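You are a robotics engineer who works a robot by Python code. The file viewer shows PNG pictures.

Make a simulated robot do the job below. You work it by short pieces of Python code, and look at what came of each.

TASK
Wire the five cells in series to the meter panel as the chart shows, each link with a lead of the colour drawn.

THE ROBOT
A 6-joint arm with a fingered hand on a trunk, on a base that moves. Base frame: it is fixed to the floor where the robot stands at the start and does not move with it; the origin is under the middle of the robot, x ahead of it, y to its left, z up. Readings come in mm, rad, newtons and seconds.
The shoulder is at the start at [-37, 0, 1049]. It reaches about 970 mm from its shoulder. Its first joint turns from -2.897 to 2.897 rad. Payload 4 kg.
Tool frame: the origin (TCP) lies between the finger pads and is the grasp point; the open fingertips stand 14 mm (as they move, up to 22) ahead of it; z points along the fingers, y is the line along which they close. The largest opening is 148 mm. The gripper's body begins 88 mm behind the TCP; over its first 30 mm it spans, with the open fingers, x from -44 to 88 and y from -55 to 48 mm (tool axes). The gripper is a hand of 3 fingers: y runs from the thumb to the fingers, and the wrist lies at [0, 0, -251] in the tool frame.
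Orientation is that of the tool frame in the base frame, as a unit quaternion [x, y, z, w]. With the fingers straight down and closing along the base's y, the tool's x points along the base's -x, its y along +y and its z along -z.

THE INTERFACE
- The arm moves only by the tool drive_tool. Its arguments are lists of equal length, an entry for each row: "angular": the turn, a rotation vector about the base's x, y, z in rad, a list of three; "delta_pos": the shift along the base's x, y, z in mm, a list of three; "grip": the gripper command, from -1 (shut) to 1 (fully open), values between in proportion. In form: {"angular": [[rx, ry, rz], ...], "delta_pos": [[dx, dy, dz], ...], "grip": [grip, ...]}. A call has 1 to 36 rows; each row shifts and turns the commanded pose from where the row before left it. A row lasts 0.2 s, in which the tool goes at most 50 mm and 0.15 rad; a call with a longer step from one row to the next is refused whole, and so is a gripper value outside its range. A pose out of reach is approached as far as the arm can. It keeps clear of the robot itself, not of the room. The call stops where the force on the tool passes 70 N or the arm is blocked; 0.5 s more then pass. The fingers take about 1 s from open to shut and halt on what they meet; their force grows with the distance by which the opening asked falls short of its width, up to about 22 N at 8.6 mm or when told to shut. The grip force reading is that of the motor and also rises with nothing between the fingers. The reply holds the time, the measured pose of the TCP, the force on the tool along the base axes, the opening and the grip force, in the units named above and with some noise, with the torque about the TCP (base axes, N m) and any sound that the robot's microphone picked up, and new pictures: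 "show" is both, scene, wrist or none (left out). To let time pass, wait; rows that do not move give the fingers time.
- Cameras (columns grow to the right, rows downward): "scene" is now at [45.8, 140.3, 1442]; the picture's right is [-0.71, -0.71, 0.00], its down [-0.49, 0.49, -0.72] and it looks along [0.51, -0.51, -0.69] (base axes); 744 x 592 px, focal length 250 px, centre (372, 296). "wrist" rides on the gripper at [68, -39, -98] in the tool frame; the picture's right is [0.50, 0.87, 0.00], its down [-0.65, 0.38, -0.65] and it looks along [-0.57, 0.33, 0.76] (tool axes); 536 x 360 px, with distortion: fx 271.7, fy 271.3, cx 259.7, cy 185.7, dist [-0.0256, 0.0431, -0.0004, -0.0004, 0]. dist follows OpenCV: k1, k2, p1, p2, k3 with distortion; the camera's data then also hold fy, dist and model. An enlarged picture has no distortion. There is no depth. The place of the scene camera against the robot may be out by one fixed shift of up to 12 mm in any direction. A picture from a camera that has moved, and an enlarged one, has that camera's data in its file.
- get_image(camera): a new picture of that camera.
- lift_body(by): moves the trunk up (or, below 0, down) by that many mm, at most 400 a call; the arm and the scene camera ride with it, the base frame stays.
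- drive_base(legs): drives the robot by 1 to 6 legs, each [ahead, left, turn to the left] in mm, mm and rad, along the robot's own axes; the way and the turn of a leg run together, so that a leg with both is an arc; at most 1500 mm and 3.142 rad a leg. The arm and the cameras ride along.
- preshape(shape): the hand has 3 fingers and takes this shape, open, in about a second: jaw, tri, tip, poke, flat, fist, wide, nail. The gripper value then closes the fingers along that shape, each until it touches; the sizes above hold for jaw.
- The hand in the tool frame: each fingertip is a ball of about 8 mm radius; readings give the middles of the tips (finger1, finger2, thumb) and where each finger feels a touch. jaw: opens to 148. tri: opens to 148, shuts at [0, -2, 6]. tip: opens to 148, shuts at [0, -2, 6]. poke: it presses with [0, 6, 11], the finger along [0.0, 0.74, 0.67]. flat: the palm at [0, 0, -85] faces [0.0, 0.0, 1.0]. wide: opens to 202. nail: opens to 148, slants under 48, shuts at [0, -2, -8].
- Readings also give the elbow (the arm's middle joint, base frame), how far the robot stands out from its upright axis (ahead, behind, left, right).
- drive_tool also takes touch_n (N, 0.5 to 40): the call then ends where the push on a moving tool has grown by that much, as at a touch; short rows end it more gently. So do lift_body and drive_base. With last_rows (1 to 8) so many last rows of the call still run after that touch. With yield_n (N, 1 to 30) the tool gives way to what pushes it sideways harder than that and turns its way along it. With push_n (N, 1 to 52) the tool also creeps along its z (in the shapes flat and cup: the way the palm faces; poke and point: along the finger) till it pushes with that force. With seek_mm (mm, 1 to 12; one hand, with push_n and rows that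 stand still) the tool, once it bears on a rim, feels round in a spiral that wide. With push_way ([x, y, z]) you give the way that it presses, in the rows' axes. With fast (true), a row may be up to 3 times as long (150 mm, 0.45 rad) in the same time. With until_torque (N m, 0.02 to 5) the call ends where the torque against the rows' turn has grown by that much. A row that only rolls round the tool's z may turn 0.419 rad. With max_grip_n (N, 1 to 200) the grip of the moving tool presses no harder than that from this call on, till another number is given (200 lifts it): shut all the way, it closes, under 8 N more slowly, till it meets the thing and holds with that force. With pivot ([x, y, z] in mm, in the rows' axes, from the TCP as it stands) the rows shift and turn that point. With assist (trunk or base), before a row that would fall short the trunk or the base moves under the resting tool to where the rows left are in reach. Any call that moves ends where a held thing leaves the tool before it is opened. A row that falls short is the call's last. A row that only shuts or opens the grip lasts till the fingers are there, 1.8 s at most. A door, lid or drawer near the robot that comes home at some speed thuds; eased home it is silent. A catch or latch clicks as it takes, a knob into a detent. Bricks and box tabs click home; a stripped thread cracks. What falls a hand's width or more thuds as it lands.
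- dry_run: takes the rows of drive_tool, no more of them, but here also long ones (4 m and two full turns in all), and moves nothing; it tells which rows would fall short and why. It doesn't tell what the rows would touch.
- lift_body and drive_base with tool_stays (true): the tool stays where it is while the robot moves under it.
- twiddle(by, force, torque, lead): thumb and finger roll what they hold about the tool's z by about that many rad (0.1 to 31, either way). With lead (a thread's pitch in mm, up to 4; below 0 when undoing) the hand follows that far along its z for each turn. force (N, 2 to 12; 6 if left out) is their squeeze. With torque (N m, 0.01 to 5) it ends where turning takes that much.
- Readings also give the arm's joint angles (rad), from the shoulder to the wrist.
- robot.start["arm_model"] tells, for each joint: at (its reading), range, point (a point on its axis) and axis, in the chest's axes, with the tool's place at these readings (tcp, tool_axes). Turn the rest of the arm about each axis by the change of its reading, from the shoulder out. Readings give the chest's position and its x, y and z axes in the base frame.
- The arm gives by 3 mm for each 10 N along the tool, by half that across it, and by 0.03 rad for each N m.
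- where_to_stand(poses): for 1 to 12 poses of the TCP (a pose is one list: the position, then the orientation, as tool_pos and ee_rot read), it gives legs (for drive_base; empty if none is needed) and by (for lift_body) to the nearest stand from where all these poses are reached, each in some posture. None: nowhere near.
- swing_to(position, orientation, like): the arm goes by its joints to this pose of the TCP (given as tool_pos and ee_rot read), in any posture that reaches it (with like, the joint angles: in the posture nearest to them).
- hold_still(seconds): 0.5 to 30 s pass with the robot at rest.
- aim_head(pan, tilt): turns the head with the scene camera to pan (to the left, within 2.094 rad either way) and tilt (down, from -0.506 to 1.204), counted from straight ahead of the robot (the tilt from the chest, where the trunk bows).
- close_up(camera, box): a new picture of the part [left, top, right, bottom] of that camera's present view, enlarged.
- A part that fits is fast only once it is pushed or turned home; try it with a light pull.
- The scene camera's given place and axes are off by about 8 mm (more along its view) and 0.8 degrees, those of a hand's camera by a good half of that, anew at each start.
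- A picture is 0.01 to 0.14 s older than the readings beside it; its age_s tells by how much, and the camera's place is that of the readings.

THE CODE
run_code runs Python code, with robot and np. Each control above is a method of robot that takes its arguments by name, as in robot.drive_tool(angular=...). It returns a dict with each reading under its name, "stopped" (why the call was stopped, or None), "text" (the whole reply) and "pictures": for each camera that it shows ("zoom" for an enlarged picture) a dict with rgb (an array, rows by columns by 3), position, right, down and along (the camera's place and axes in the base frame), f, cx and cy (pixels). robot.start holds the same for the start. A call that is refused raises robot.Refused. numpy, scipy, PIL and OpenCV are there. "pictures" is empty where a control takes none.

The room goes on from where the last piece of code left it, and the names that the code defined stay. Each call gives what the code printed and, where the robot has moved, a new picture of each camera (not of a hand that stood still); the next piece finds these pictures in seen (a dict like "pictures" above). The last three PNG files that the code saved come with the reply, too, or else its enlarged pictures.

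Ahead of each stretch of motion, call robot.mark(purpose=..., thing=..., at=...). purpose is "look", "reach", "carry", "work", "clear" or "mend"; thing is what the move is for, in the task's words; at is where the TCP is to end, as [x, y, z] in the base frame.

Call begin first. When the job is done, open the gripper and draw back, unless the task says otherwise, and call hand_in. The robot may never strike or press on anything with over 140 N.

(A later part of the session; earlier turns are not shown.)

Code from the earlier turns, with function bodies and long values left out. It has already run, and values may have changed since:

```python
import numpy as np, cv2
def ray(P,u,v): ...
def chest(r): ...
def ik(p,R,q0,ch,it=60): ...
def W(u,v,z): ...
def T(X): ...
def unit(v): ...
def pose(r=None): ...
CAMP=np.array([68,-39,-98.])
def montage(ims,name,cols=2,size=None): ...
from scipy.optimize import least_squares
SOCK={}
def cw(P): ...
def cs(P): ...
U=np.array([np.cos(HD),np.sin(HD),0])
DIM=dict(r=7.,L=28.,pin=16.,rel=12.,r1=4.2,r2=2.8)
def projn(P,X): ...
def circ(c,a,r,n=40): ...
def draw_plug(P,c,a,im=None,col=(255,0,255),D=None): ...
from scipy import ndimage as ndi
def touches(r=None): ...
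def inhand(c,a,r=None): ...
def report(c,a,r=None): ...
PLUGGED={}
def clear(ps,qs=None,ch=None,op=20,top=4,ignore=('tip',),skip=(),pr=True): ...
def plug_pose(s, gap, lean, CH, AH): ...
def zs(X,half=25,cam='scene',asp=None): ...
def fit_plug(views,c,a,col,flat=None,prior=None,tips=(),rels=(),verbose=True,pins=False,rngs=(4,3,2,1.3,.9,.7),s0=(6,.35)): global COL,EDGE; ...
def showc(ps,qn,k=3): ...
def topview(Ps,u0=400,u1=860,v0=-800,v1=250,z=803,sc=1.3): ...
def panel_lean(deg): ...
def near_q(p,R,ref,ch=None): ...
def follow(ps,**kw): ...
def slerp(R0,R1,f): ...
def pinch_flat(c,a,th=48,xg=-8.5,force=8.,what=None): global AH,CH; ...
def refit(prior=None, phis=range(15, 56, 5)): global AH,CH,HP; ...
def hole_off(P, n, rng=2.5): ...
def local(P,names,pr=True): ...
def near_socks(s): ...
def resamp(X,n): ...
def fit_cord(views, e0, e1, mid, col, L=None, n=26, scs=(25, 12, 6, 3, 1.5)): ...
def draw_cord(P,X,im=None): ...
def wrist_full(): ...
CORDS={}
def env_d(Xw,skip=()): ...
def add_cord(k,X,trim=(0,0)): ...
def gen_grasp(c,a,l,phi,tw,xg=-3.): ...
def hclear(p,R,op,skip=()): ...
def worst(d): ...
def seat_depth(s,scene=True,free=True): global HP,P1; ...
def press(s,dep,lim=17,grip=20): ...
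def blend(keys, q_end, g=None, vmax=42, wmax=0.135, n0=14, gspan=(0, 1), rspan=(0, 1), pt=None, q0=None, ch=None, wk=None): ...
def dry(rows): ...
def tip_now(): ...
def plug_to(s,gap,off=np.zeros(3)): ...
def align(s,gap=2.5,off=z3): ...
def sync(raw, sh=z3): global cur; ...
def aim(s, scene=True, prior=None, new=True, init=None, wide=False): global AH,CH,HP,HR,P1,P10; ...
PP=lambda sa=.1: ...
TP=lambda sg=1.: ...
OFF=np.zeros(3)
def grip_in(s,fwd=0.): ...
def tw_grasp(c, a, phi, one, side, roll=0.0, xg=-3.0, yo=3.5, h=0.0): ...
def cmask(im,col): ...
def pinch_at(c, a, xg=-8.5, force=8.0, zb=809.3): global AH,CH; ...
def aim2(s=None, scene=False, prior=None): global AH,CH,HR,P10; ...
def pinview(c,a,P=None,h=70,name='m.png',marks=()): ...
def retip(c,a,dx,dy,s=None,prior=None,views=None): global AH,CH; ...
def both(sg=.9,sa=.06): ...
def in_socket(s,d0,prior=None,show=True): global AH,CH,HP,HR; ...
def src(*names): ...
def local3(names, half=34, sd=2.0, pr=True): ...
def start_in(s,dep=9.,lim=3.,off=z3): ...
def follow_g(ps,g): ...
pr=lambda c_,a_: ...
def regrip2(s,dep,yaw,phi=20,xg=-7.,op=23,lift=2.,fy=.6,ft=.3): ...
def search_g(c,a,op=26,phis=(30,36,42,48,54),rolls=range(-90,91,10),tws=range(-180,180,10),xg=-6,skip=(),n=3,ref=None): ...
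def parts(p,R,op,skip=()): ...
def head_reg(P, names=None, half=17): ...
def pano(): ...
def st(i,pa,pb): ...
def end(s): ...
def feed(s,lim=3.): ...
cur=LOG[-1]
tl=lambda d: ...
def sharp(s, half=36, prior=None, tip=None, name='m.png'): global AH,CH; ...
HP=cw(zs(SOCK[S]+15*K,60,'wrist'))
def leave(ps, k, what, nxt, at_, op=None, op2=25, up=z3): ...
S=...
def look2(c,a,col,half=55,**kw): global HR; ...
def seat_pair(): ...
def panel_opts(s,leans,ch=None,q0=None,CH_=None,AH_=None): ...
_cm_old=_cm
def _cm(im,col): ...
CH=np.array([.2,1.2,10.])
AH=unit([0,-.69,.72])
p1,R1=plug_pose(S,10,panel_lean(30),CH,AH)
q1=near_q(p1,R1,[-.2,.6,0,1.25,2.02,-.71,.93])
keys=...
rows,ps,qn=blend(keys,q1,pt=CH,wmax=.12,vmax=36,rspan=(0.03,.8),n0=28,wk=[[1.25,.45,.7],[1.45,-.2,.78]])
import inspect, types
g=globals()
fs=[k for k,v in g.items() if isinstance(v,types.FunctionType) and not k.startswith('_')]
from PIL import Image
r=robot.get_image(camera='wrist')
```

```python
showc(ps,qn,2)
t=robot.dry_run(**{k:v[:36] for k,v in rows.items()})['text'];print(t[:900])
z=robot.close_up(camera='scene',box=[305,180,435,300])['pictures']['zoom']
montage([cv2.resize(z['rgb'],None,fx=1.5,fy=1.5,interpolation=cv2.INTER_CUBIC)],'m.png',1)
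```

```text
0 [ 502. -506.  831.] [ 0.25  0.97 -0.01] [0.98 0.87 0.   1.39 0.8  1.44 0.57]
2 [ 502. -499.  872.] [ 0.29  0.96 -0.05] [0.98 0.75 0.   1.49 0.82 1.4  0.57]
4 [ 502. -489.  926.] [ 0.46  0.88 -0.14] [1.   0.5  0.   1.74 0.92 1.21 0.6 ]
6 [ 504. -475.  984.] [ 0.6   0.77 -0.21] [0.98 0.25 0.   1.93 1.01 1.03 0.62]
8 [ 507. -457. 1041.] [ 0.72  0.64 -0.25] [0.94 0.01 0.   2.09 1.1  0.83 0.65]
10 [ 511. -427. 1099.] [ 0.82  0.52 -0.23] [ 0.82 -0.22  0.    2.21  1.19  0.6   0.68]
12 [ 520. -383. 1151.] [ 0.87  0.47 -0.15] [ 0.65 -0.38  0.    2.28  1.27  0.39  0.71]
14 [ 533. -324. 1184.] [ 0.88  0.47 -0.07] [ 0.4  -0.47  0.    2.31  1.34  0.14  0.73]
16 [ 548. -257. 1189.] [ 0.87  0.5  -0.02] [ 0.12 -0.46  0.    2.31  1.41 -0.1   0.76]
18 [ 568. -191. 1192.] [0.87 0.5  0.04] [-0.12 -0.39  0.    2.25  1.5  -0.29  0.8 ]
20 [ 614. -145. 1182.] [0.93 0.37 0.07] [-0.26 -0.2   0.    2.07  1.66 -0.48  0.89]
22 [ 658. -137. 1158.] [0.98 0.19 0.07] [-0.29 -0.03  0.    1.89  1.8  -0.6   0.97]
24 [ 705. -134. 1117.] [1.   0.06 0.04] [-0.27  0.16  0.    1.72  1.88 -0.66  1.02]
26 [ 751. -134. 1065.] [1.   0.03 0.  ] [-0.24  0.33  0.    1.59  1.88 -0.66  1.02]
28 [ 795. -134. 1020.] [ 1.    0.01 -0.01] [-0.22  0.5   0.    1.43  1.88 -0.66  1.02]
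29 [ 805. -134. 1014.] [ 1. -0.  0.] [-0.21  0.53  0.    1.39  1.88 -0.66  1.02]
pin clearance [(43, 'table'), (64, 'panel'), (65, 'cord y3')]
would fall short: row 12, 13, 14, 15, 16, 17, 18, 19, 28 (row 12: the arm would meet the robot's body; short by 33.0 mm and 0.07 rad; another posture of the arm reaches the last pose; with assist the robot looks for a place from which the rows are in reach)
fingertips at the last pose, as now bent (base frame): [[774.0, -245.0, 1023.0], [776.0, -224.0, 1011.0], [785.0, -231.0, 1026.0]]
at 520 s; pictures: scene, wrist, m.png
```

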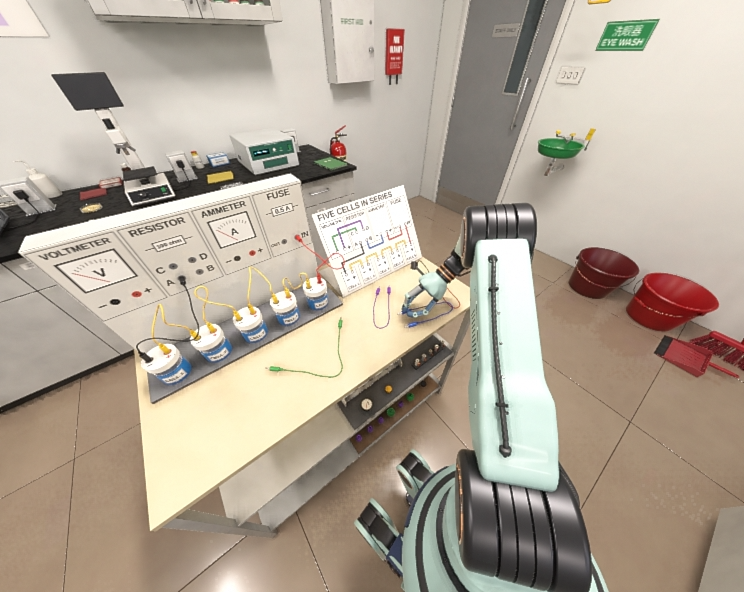

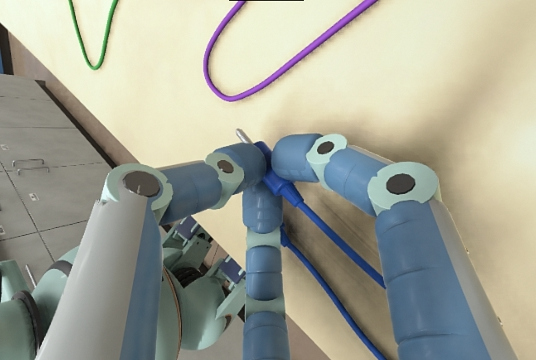

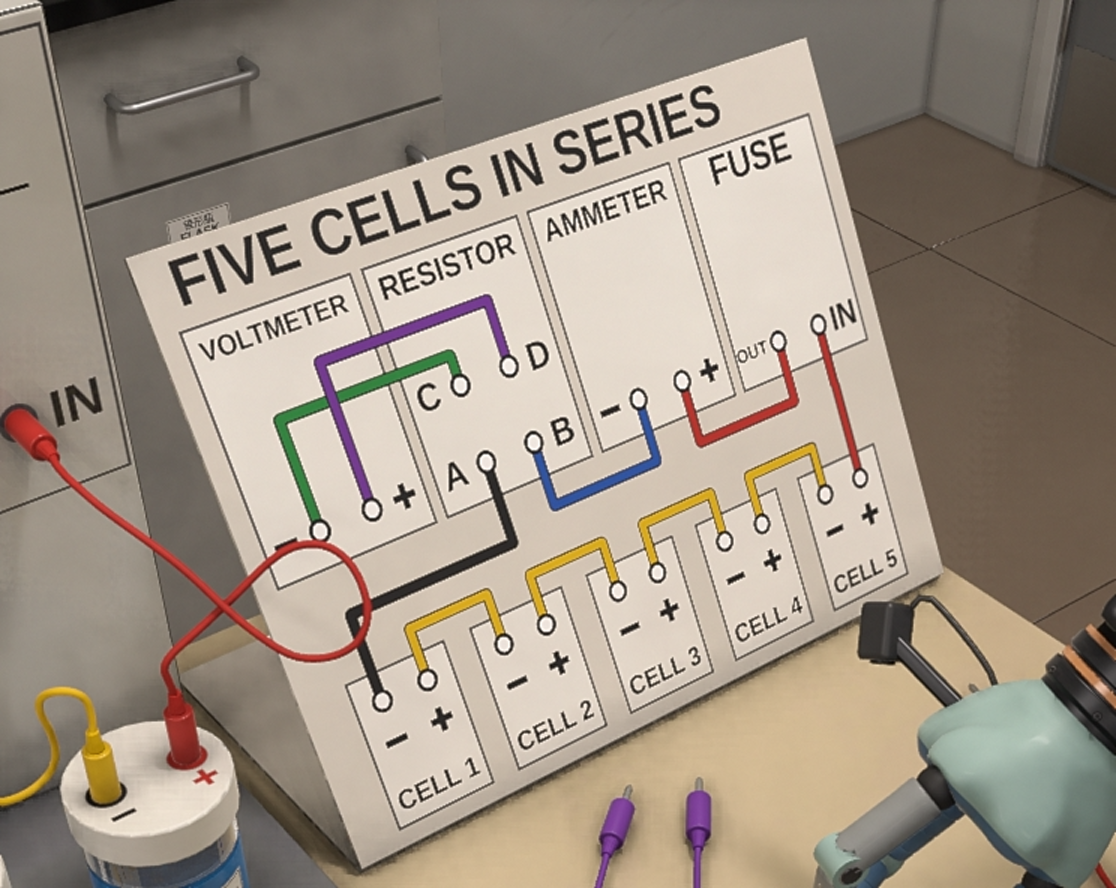

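```python
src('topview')
Ps=[cs(zs(W(560,v_,803),75)) for v_ in(-100,-330,-600)]
im=topview(Ps)
print(type(im))
p1,R1=plug_pose('M-',10,panel_lean(30),CH,AH);q1=near_q(p1,R1,[-0.21,0.53,0,1.39,1.88,-0.66,1.02]);print(q1)
for keys,wk,rs in [([W(505,-500,930),W(535,-480,1080),W(590,-400,1185),W(620,-260,1205),W(640,-160,1190),W(700,-134,1125),W(765,-134,1050)],[[1.25,.45,.7],[1.45,-.2,.78]],(.1,.82)),
                   ([W(505,-500,930),W(535,-480,1080),W(590,-400,1185),W(620,-260,1205),W(640,-160,1190),W(700,-134,1125),W(765,-134,1050)],[[1.45,.55,.75],[1.7,-.2,.9]],(.03,.82))]:
    rows,ps,qn=blend(keys,q1,pt=CH,wk=wk,rspan=rs,n0=22);showc(ps,qn,3)
    t=robot.dry_run(**{k:v[:36] for k,v in rows.items()})['text'];print(t.split('\n')[0][:300])
```

```text
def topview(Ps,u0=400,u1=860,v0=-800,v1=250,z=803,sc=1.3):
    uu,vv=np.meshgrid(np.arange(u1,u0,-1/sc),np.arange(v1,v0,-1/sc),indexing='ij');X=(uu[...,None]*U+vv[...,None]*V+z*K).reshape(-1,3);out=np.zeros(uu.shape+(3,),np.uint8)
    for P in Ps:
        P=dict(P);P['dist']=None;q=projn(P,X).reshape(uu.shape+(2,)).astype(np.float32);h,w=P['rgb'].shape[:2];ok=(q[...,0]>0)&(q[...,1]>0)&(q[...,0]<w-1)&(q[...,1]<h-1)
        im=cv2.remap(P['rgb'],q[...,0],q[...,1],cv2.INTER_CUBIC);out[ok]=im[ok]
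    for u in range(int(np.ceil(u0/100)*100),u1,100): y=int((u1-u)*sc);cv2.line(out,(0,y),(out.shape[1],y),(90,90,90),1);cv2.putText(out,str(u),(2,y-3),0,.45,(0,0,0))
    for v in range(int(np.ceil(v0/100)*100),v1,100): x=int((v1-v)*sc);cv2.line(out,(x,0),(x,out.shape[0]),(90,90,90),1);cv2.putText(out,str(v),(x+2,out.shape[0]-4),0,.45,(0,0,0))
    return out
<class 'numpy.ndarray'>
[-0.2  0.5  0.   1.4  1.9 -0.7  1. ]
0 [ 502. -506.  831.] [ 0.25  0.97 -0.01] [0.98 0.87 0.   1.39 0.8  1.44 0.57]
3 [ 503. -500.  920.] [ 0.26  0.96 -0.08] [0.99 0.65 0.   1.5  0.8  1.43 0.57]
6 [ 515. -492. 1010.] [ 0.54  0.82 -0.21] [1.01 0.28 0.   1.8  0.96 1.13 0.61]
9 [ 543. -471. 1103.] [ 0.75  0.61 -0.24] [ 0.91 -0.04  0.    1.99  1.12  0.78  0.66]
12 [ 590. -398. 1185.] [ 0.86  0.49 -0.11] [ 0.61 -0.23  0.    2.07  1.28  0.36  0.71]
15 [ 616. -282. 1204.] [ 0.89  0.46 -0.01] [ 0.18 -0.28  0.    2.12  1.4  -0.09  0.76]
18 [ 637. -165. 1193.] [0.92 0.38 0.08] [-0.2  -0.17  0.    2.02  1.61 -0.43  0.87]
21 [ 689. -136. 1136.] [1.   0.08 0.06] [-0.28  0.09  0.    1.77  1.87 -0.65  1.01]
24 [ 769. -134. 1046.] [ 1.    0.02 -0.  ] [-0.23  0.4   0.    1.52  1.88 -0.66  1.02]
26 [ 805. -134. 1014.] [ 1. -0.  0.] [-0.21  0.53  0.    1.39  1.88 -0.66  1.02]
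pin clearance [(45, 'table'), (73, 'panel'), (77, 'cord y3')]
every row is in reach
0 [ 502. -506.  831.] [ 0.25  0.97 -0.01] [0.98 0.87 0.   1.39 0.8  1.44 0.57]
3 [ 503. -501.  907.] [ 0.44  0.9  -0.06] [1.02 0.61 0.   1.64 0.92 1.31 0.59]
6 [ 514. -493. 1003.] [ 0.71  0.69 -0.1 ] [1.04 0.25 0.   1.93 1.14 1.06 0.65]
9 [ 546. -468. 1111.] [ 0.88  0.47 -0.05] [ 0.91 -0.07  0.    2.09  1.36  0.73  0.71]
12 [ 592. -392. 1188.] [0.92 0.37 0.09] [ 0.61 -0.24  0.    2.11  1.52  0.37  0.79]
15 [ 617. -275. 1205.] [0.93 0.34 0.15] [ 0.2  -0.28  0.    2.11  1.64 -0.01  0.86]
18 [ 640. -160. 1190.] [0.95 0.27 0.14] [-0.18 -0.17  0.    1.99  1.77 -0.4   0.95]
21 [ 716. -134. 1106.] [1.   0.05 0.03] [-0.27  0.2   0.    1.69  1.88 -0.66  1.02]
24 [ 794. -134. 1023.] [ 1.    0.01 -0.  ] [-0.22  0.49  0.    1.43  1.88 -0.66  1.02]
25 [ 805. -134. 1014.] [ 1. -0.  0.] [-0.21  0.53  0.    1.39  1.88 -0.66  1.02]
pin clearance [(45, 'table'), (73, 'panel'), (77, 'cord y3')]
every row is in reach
at 520 s; pictures: scene, wrist, 1265_zoom.png, 1267_zoom.png, 1269_zoom.png
```

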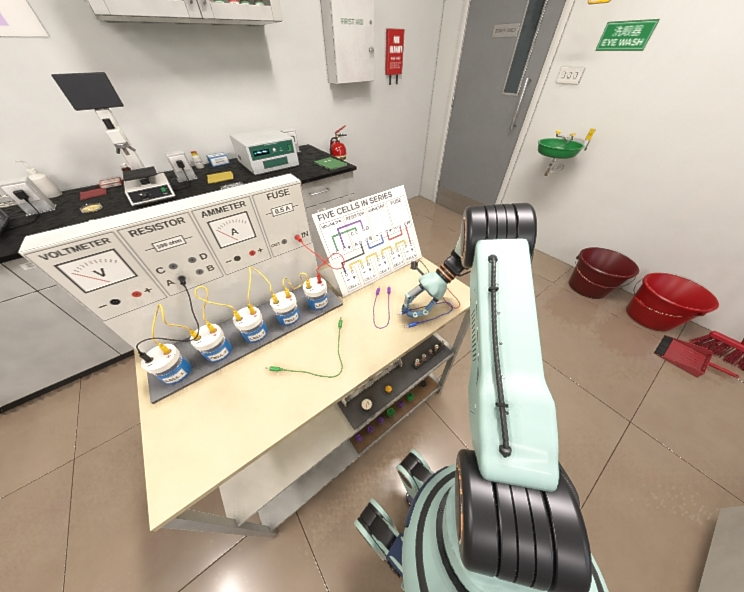

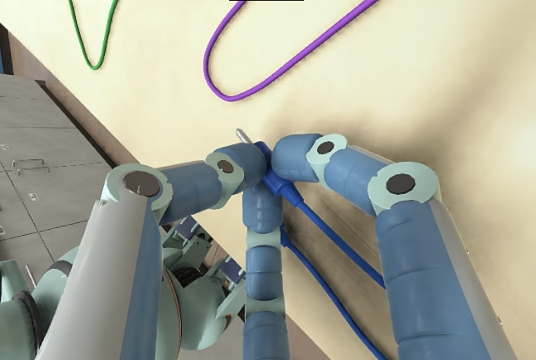

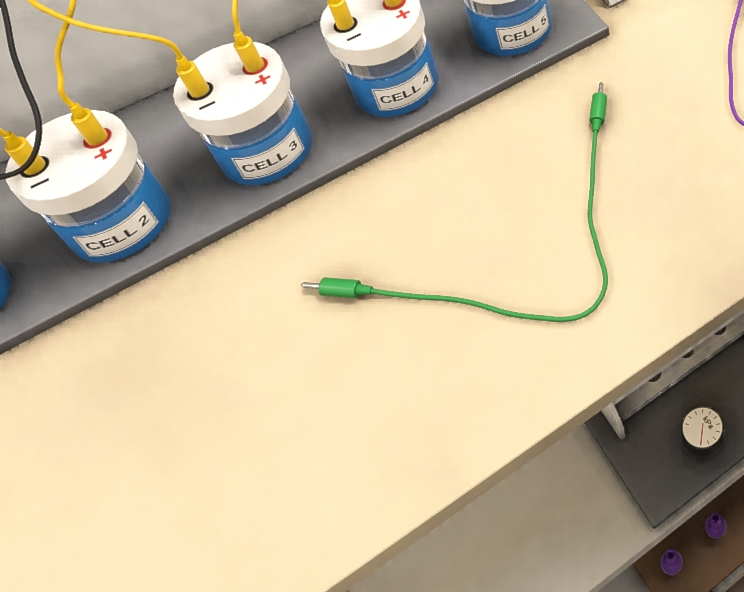

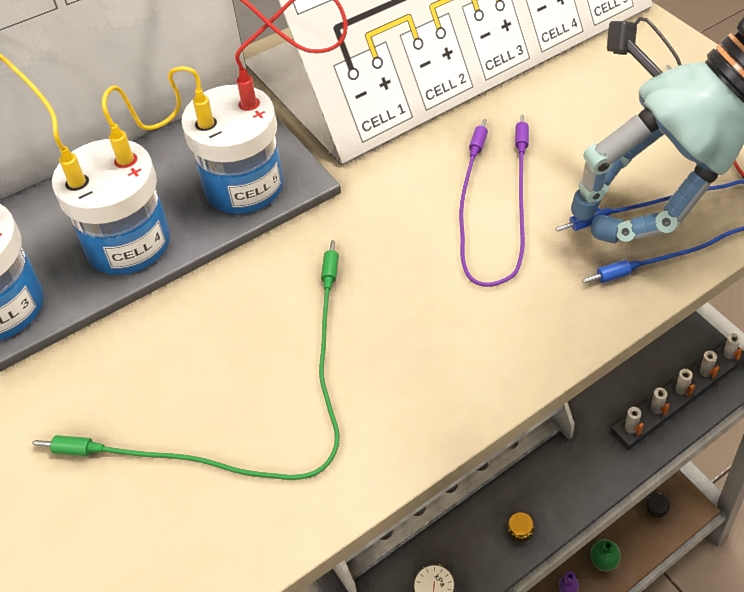

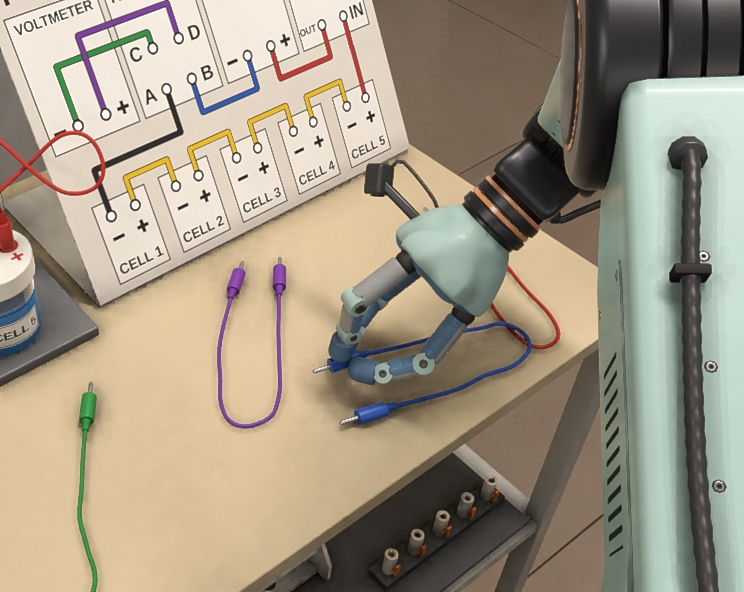

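```python
keys=[W(505,-500,930),W(535,-480,1080),W(590,-400,1185),W(615,-260,1208),W(625,-150,1208),W(655,-127,1175),W(705,-132,1120),W(765,-134,1050)]
rows,ps,qn=blend(keys,q1,pt=CH,wk=[[1.25,.45,.7],[1.45,-.2,.78]],rspan=(.1,.78),n0=26,vmax=38);showc(ps,qn,3)
cl=clear(ps[3:],qn[3:],op=12,top=5)
if dry(rows) and cl[0][1][0]>0:
    robot.mark(purpose='carry',thing='blue lead, first plug, to the ammeter − socket',at=[float(x) for x in ps[-1][0]])
    follow(ps);touches()
    c,a=aim('M-',scene=True,prior=both())
```

```text
0 [ 502. -506.  831.] [ 0.25  0.97 -0.01] [0.98 0.87 0.   1.39 0.8  1.44 0.57]
3 [ 503. -501.  912.] [ 0.26  0.96 -0.07] [0.99 0.67 0.   1.5  0.8  1.43 0.57]
6 [ 515. -492. 1006.] [ 0.52  0.83 -0.21] [1.01 0.3  0.   1.79 0.95 1.15 0.61]
9 [ 541. -473. 1098.] [ 0.75  0.62 -0.24] [ 0.92 -0.02  0.    1.99  1.11  0.8   0.65]
12 [ 585. -411. 1179.] [ 0.86  0.5  -0.13] [ 0.66 -0.22  0.    2.06  1.26  0.42  0.7 ]
15 [ 608. -307. 1205.] [ 0.89  0.45 -0.02] [ 0.26 -0.3   0.    2.13  1.38 -0.02  0.75]
18 [ 619. -197. 1208.] [0.91 0.42 0.08] [-0.11 -0.26  0.    2.09  1.55 -0.35  0.83]
21 [ 650. -130. 1181.] [0.98 0.18 0.11] [-0.31 -0.07  0.    1.89  1.81 -0.62  0.98]
24 [ 723. -133. 1099.] [1.   0.05 0.03] [-0.26  0.22  0.    1.67  1.88 -0.66  1.02]
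27 [ 795. -134. 1022.] [ 1.    0.01 -0.  ] [-0.22  0.5   0.    1.43  1.88 -0.66  1.02]
28 [ 805. -134. 1014.] [ 1. -0.  0.] [-0.21  0.53  0.    1.39  1.88 -0.66  1.02]
pin clearance [(44, 'table'), (68, 'panel'), (71, 'cord y3')]
clear [('cord y3', (9, 'tip', 25)), ('panel', (22, 'tip', 25)), ('cord y2', (39, 'palm', 25)), ('plug c3+', (66, 'fin', 25)), ('plug c3-', (69, 'fin', 25))]
dry: every row is in reach
t 524.8 | uvz [ 680.1 -127.8 1144.7] F [ 0.1 -0.9 -0.2] w 14.9 gf 8.1 q [-0.29, 0.09, 0.0, 1.77, 1.86, -0.65, 1.04] STOP: stopped in row 24: the held thing left the tool; the commanded pose is now the measured on
    stops so far 1
t 526.5 | uvz [ 799.  -129.8 1017.4] F [-0.5  0.7 -0.9] w 14.9 gf 8.2 q [-0.21, 0.54, 0.0, 1.38, 1.88, -0.66, 1.01] 
    stops so far 1
   tipsW [array([ 800. , -140.8, 1018.5]), array([ 800.1, -122.3, 1007.7]), array([ 806.7, -127.5, 1022.3])] touchW [array([ 803.5, -140.4, 1010.4]), array([ 803.4, -130.4, 1004.3]), None]
   holes [('M-', [1.5, 1.7], np.float64(1.52))]
   holes []
fit c [ 810.  -135.7 1008.2] a [0.96  0.167 0.226] n [24, 0] cost 8.3 tipsd 2.18 pins [(-0.0, 1.6), (-0.5, 0.8)]
in hand c [-0.27  1.6  13.52] a [-0.04 -0.85  0.52] phi 58.4 az -93
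    touch x -4.8 r 5.9 ang -90
    touch x -4.5 r 5.8 ang 89
tip - socket [-6.6  3.6  0.5] tilt 16.2 hand vs reading [ 2.1 -1.1 -0.1]
crop at 199 140
at 527 s; pictures: scene, wrist, m.png
```

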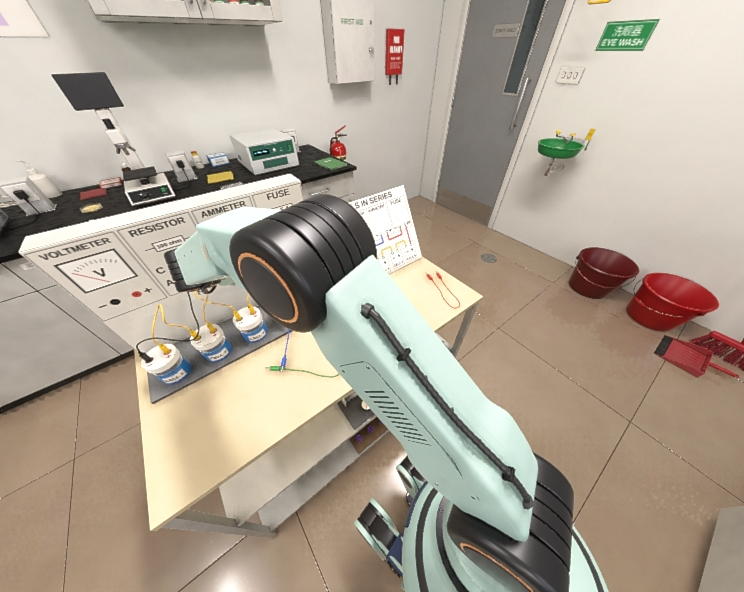

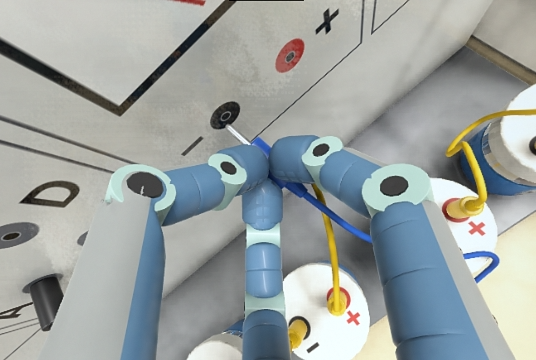

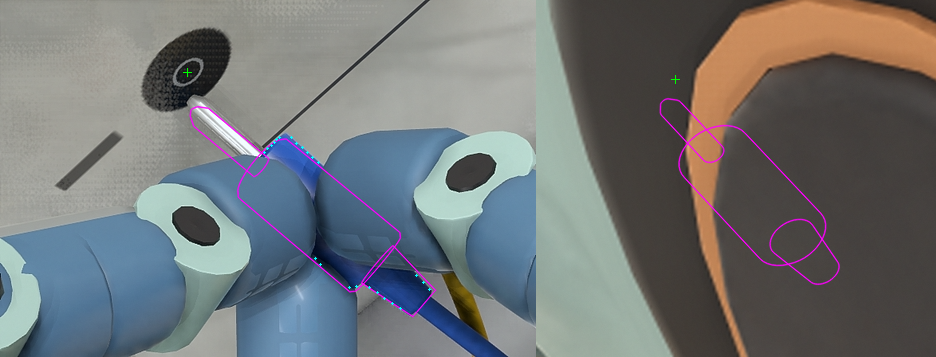

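```python
print(cur['fingertips'],cur['touch'])
sh=local3(['M-','M+','B','D'])
Z=cw(zs(c+6*a,42,'wrist'))
montage([cv2.resize(Z['rgb'],None,fx=2.2,fy=2.2,interpolation=cv2.INTER_CUBIC)],'m.png',1)
z=cs(zs(W(590,-115,815),24));montage([z['rgb']],'m2.png',1)
```

```text
[[10.1, 2.6, 3.8], [-11.2, 2.8, 4.0], [0.4, -9.2, 2.1]] [[5.8, 5.4, 11.0], [-5.9, 5.7, 11.1], None]
    M- [1.5 1.6] 1.67 ray [ 0.6  0.1 -0.8]
    M+ [1.5 1.8] 1.19 ray [ 0.6 -0.2 -0.8]
    D [1.3 1.4] 1.32 ray [ 0.5  0.7 -0.5]
   shift [2.  0.1 0.8] res 0.7
at 527 s; pictures: m.png, m2.png
```

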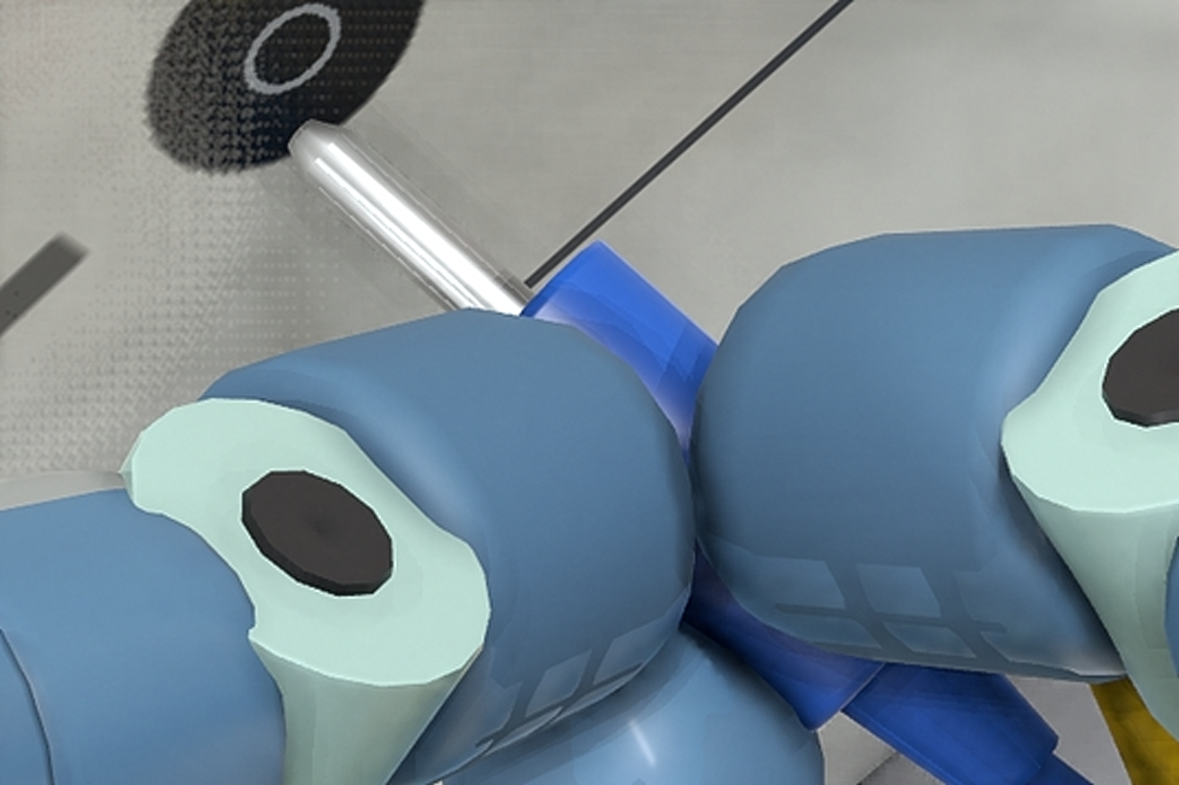

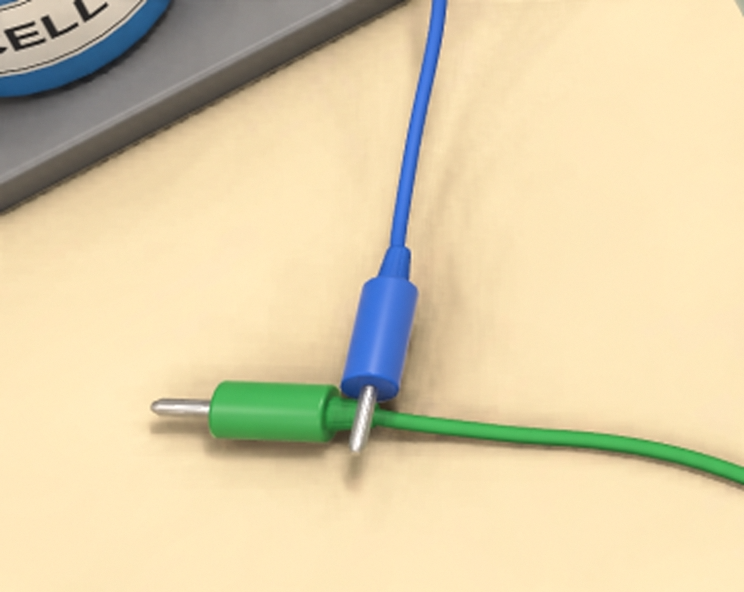

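```python
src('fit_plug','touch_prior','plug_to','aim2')
raw=zs(c+6*a,42,'wrist');sync(raw,sh);Z=cw(raw);Z['position']=Z['position']+sh
p,R=pose();c0,a0=p+R@CH,R@AH
c,a=fit_plug([Z],c0,a0,'b',prior=both()(),pins=True,tips=[(0,np.array([137.2,60.8]))],rngs=(2,1.5,1.2,1.,.8,.6),s0=(2.5,.2));report(c,a)
print('tip - socket',T(c+29*a-SOCK['M-']),'tilt %.1f'%np.degrees(np.arccos(a@U)),T(a))
im=cv2.resize(draw_plug(Z,c,a),None,fx=2,fy=2,interpolation=cv2.INTER_CUBIC);cv2.drawMarker(im,tuple(int(v) for v in projn(Z,SOCK['M-'])[0]*2+.5),(0,255,0),0,14);montage([im],'m.png',1)
```

```text
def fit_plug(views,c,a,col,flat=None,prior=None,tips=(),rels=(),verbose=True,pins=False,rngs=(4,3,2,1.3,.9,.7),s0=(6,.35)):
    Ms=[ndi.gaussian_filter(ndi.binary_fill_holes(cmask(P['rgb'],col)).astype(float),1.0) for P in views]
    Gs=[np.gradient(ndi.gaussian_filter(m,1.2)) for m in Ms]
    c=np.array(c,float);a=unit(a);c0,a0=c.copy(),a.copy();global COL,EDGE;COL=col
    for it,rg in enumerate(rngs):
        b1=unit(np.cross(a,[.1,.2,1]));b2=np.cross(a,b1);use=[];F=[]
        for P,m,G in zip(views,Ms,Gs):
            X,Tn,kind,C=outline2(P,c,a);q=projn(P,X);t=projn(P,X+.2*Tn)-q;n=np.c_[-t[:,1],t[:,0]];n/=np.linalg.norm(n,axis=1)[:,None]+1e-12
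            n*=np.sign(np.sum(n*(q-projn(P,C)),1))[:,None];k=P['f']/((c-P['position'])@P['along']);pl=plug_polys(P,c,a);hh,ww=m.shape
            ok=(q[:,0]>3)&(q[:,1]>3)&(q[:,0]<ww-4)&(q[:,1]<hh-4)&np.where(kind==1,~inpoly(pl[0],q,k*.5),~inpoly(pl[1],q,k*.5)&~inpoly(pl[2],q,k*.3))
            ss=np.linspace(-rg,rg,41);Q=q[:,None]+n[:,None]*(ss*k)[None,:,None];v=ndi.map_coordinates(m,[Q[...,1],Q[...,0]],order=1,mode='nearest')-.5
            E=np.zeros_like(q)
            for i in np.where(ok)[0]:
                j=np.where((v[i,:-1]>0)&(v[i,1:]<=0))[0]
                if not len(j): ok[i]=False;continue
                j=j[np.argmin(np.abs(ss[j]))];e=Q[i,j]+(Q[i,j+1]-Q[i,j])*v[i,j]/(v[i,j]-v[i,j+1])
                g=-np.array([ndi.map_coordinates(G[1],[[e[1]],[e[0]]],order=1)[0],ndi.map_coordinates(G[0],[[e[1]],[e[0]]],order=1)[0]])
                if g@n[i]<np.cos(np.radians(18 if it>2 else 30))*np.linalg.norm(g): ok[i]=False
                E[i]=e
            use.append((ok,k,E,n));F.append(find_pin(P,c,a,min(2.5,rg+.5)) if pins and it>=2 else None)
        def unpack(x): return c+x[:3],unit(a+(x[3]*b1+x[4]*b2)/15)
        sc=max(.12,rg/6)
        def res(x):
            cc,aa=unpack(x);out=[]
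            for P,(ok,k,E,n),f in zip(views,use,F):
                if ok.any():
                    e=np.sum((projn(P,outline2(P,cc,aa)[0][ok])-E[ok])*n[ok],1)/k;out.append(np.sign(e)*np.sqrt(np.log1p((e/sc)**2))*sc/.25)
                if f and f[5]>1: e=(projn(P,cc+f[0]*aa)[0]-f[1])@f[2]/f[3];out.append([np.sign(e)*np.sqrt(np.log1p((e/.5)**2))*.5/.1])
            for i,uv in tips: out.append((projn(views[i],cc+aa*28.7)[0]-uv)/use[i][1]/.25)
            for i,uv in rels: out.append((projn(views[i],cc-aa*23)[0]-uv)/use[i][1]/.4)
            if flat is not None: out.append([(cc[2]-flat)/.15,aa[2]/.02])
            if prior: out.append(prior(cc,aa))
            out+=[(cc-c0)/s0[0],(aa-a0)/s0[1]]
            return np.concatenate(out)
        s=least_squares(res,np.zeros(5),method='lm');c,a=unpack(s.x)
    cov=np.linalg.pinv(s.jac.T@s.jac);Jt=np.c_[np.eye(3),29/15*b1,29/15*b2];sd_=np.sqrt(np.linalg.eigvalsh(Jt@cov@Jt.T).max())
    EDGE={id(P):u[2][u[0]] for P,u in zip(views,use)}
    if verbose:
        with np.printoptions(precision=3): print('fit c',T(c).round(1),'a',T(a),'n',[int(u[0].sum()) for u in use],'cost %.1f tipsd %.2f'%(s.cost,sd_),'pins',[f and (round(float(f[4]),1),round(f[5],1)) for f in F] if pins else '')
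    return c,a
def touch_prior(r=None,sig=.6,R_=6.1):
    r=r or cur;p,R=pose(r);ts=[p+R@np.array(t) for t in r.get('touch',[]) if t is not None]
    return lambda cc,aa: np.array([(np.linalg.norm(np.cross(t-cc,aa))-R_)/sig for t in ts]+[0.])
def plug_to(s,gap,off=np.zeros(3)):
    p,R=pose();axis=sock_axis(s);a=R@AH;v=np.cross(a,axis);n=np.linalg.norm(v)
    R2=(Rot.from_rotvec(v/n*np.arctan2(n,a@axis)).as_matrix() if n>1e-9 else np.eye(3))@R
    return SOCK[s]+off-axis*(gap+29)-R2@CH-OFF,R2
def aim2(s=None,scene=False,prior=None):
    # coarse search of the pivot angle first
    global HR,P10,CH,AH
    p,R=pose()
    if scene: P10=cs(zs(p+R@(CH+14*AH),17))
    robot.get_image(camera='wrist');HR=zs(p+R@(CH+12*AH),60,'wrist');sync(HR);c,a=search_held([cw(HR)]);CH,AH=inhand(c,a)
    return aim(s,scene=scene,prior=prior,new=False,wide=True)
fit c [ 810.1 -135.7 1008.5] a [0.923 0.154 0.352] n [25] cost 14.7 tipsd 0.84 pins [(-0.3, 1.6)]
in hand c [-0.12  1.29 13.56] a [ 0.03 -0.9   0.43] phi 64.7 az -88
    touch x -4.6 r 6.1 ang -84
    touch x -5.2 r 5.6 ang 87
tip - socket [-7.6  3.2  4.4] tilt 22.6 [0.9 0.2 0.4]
at 527 s; pictures: m.png
```

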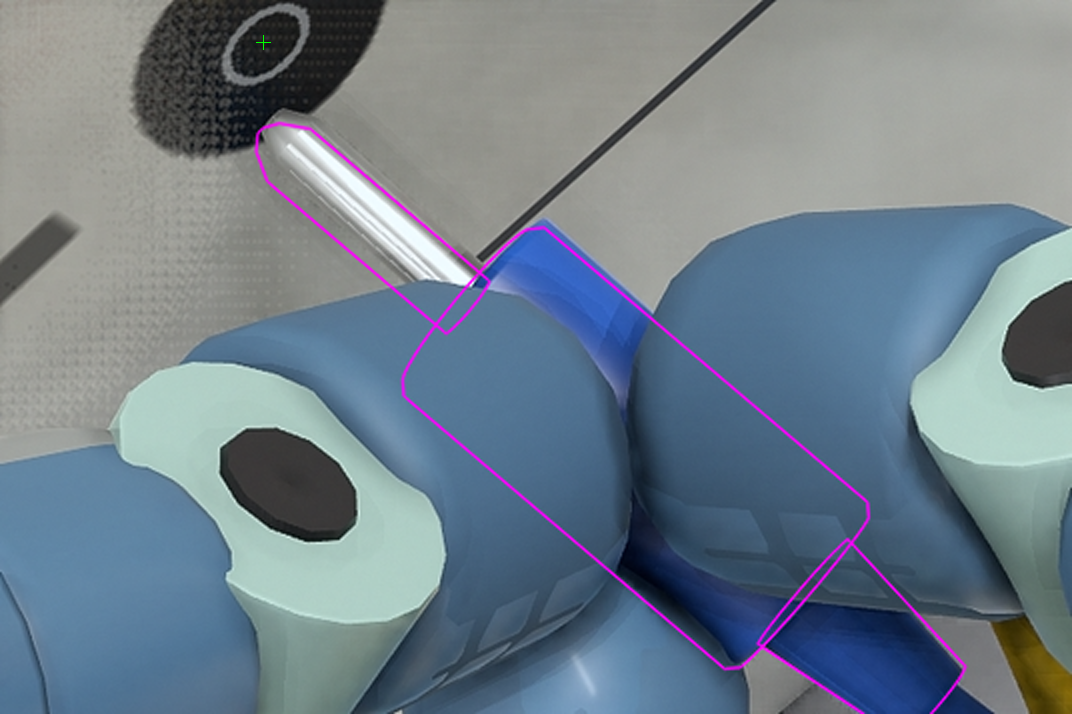

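```python
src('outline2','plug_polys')
def zreg(X,half):
    raw=zs(X,half,'wrist');Q=cw(raw);Q['position']=Q['position']+sh;return Q
Zf=zreg(c+16*a,22);Zr=zreg(c-12*a,22)
def gam(im,g=.6): return (255*(im/255.)**g).astype(np.uint8)
montage([cv2.resize(Zf['rgb'],None,fx=2,fy=2,interpolation=cv2.INTER_CUBIC)],'m.png',1);montage([cv2.resize(gam(Zr['rgb']),None,fx=2,fy=2,interpolation=cv2.INTER_CUBIC)],'m2.png',1)
```

```text
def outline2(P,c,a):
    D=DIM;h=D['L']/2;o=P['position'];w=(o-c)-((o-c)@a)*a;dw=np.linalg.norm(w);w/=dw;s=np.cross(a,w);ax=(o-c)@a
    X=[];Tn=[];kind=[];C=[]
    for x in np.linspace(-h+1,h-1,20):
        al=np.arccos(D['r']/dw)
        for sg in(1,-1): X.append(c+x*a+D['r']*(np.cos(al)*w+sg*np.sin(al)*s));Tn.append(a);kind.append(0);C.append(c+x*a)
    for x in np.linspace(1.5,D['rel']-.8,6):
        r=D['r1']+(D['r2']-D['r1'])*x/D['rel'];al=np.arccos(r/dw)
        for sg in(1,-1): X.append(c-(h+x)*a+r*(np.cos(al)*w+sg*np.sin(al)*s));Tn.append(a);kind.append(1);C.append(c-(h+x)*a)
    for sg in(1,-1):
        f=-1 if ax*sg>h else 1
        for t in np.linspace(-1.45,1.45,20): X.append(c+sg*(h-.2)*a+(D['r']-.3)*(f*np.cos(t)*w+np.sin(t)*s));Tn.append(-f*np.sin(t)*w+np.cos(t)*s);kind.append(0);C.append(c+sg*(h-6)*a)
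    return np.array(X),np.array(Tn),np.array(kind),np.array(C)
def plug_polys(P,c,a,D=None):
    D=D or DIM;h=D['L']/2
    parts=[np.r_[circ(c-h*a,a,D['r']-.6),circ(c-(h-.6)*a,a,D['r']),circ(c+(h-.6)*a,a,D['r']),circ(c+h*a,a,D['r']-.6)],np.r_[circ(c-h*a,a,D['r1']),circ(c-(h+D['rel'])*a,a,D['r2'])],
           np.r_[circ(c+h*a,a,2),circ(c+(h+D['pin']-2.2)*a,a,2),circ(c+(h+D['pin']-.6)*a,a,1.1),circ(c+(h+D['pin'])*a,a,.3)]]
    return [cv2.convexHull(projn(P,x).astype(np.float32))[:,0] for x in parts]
at 527 s; pictures: m.png, m2.png
```

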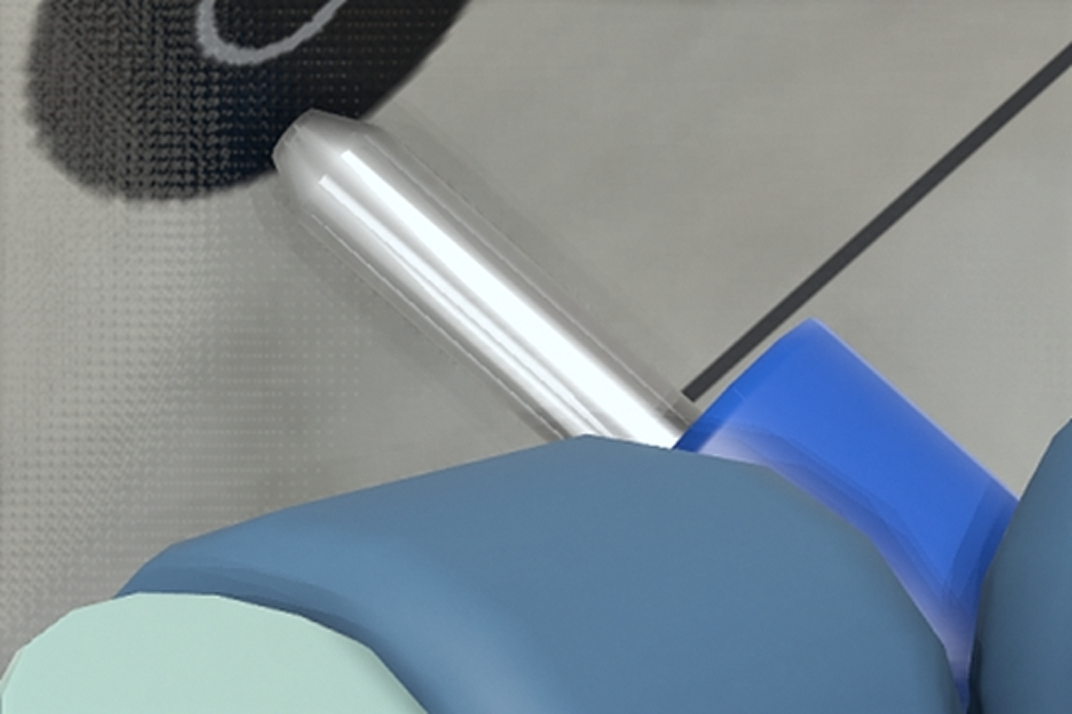

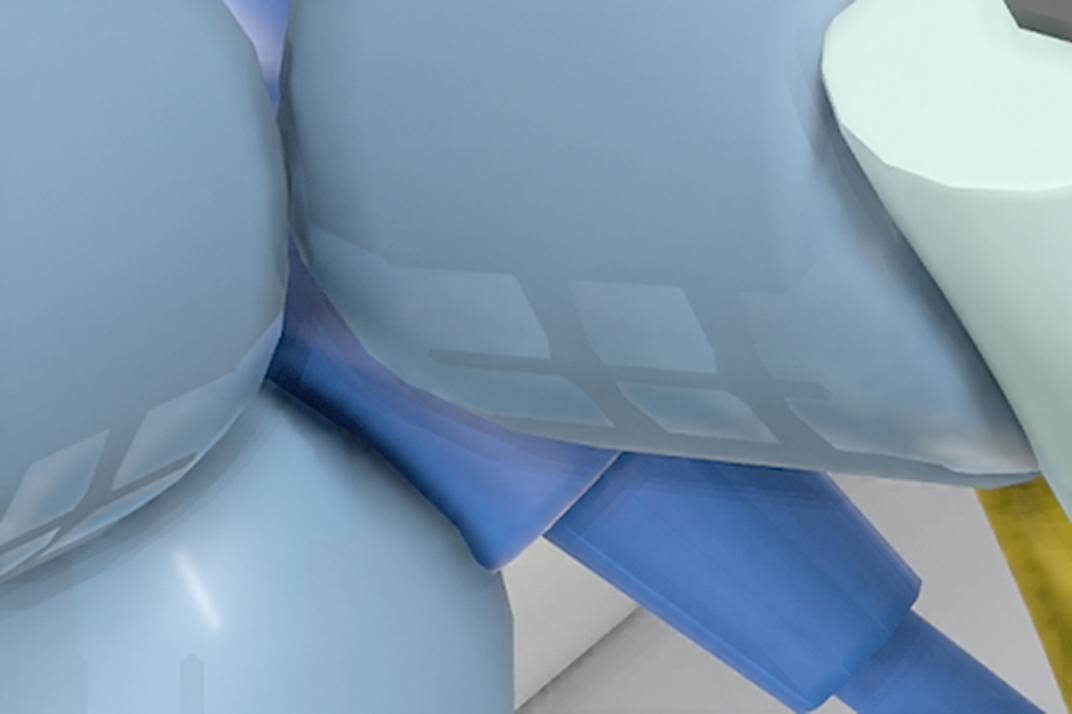

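```python
print(DIM,CAMP)
def on_circ(P,pts,cc,aa,r,near=True):
    X=circ(cc,aa,r,720);o=P['position'];w=(o-cc)-((o-cc)@aa)*aa;X=X[((X-cc)@w>-.1*r*np.linalg.norm(w))] if near else X
    q=projn(P,X);k=P['f']/((cc-P['position'])@P['along']);out=[]
    for x in np.array(pts,float):
        j=np.argmin(np.linalg.norm(q-x,axis=1));t=projn(P,X[j]+.05*unit(np.cross(aa,X[j]-cc)))[0]-q[j];n=np.array([-t[1],t[0]])/np.linalg.norm(t);n*=np.sign(n@(projn(P,X[j]+aa)[0]-q[j]));out.append((x-q[j])@n/k)
    return np.array(out)
def ray_axis(P,pts,cc,aa,rf):
    out=[]
    for x in pts:
        o,d=ray(P,*x);n=unit(np.cross(d,aa));s_=np.linalg.lstsq(np.c_[d,-aa],cc-o,rcond=None)[0][1];out.append(abs((cc-o)@n)-rf(s_))
    return np.array(out)
h2=lambda L:[((x-.5)/2,(y-.5)/2) for x,y in L]
h=DIM['L']/2;rrel=lambda s_:DIM['r1']+(DIM['r2']-DIM['r1'])*(-s_-h)/DIM['rel'];prr=both()()
def resid(x,full=False):
    cc=c+x[:3];aa=unit(a+x[3]*b1+x[4]*b2)
    o=[on_circ(Zf,h2([(676,447),(700,421),(740,379),(780,343),(800,327)]),cc+h*aa,aa,DIM['r']-.3)/.06,
       ray_axis(Zf,h2([(835,335),(900,393),(1012,496)]),cc,aa,lambda s_:DIM['r'])/.08,
       ray_axis(Zf,h2([(380,128),(688,400),(300,212),(555,437)]),cc,aa,lambda s_:2.)/.2,
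       (projn(Zf,cc+28.8*aa)[0]-h2([(290,129)])[0])/16/.15,
       on_circ(Zr,h2([(510,562),(545,534),(590,488),(622,453)]),cc-h*aa,aa,DIM['r']-.3)/.06,
       ray_axis(Zr,h2([(560,547),(800,707),(835,482),(915,577)]),cc,aa,rrel)/.1,
       on_circ(Zr,h2([(908,613),(870,660),(833,694)]),cc-(h+DIM['rel'])*aa,aa,DIM['r2'])/.1,prr(cc,aa)]
    return (o,cc,aa) if full else np.concatenate(o)
b1=unit(np.cross(a,[.1,.2,1]));b2=np.cross(a,b1)
s=least_squares(resid,np.zeros(5),diff_step=None,x_scale=[1,1,1,.05,.05]);o,c2,a2=resid(s.x,True);print([np.round(x,1).tolist() for x in o]);report(c2,a2)
cov=np.linalg.pinv(s.jac.T@s.jac);Jt=np.c_[np.eye(3),29*b1,29*b2];print('tip sd',np.sqrt(np.linalg.eigvalsh(Jt@cov@Jt.T)).round(2))
print('tip - socket',T(c2+29*a2-SOCK['M-']),'tilt %.1f'%np.degrees(np.arccos(a2@U)),T(a2))
EDGE={};montage([cv2.resize(draw_plug(Z,c2,a2),None,fx=2,fy=2,interpolation=cv2.INTER_CUBIC)],'m.png',1)
```

```text
{'r': 6.45, 'L': 26, 'pin': 16, 'rel': 10, 'r1': 4.05, 'r2': 2.85} [ 68. -39. -98.]
[[0.1, -0.1, -0.1, -0.7, -0.3], [-0.4, -0.5, -1.5], [-0.5, -0.3, -1.7, -1.8], [1.2, 1.4], [1.4, -0.1, 0.1, 0.3], [-0.7, -2.3, -0.4, -1.3], [-1.1, -1.2, -0.7], [0.3, -0.7, 0.0, 1.2, -0.1]]
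in hand c [-0.15  1.64 14.1 ] a [ 0.07 -0.91  0.42] phi 65.4 az -86
    touch x -4.3 r 6.4 ang -77
    touch x -5.3 r 5.5 ang 81
tip sd [0.  0.1 0.3]
tip - socket [-7.6  2.3  4.6] tilt 23.5 [0.9 0.1 0.4]
at 527 s; pictures: m.png
```

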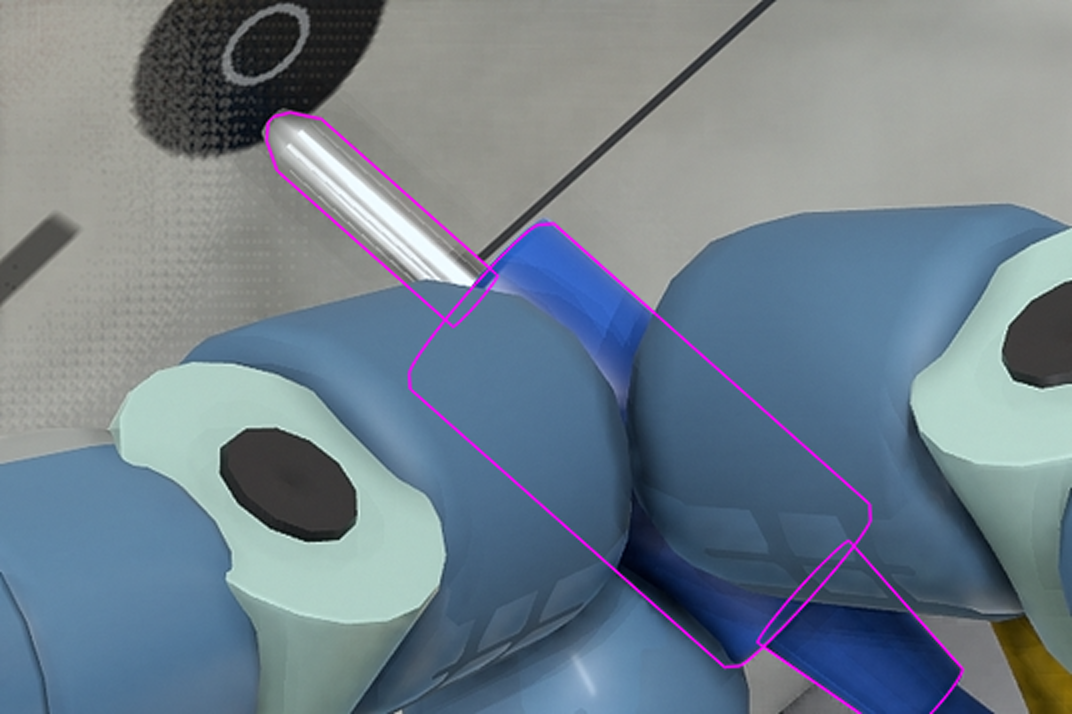

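```python
c,a=c2,a2;CH,AH=inhand(c,a);print(OFF)
p0,R0=pose();p1,R1=plug_to('M-',-9)
for f in(1,.8,.6,.4):
    R=slerp(R0,R1,f);p=SOCK['M-']+9*U-R@(CH+29*AH);q,e=ik(p,R,np.array(cur['joint angles']),chest(cur))
    print(f,'tilt %.0f'%np.degrees(np.arccos((R@AH)@U)),np.round(q,2).tolist(),'%.3f'%e,parts(p,R,12,skip=('M-',)),clear([(p,R)],[q],op=12,pr=False,skip=('M-',)))
    print('   cam',T(p+R@CAMP))
```

```text
[0. 0. 0.]
1 tilt 0 [-0.19, 0.93, 0.0, 0.44, 2.54, -1.32, 0.21] 0.000 {'tip': (-0.6, 'panel'), 'fin': (-12.5, 'panel'), 'palm': (16.7, 'panel'), 'cam': (3.5, 'panel'), 'wrist': (33.9, 'panel')} [('panel', (-12, 'fin', 0)), ('cord y3', (22, 'tip', 0)), ('cord y2', (44, 'fin', 0)), ('cord k', (80, 'fin', 0))]
   cam [ 819.2 -137.4 1151.5]
0.8 tilt 5 [-0.2, 0.79, 0.0, 0.75, 2.46, -1.11, 0.34] 0.000 {'tip': (0.5, 'panel'), 'fin': (-8.8, 'panel'), 'palm': (26.5, 'panel'), 'cam': (14.8, 'panel'), 'wrist': (45.0, 'panel')} [('panel', (-9, 'fin', 0)), ('cord y3', (19, 'tip', 0)), ('cord y2', (41, 'fin', 0)), ('cord k', (81, 'fin', 0))]
   cam [ 808.7 -138.5 1148.5]
0.6 tilt 9 [-0.2, 0.71, 0.0, 0.94, 2.37, -0.96, 0.46] 0.000 {'tip': (1.4, 'panel'), 'fin': (-3.2, 'panel'), 'palm': (35.9, 'panel'), 'cam': (25.8, 'panel'), 'wrist': (55.4, 'panel')} [('panel', (-3, 'fin', 0)), ('cord y3', (16, 'tip', 0)), ('cord y2', (40, 'fin', 0)), ('cord k', (82, 'fin', 0))]
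   cam [ 798.6 -139.8 1144.6]
0.4 tilt 14 [-0.2, 0.66, 0.0, 1.08, 2.25, -0.84, 0.6] 0.000 {'tip': (2.2, 'panel'), 'fin': (1.1, 'panel'), 'palm': (38.5, 'cord y2'), 'cam': (36.4, 'panel'), 'wrist': (51.0, 'cord y2')} [('panel', (1, 'fin', 0)), ('cord y3', (14, 'tip', 0)), ('cord y2', (38, 'palm', 0)), ('plug c3+', (77, 'fin', 0))]
   cam [ 788.9 -141.5 1140. ]
at 527 s; pictures: none, as the robot has not moved
```

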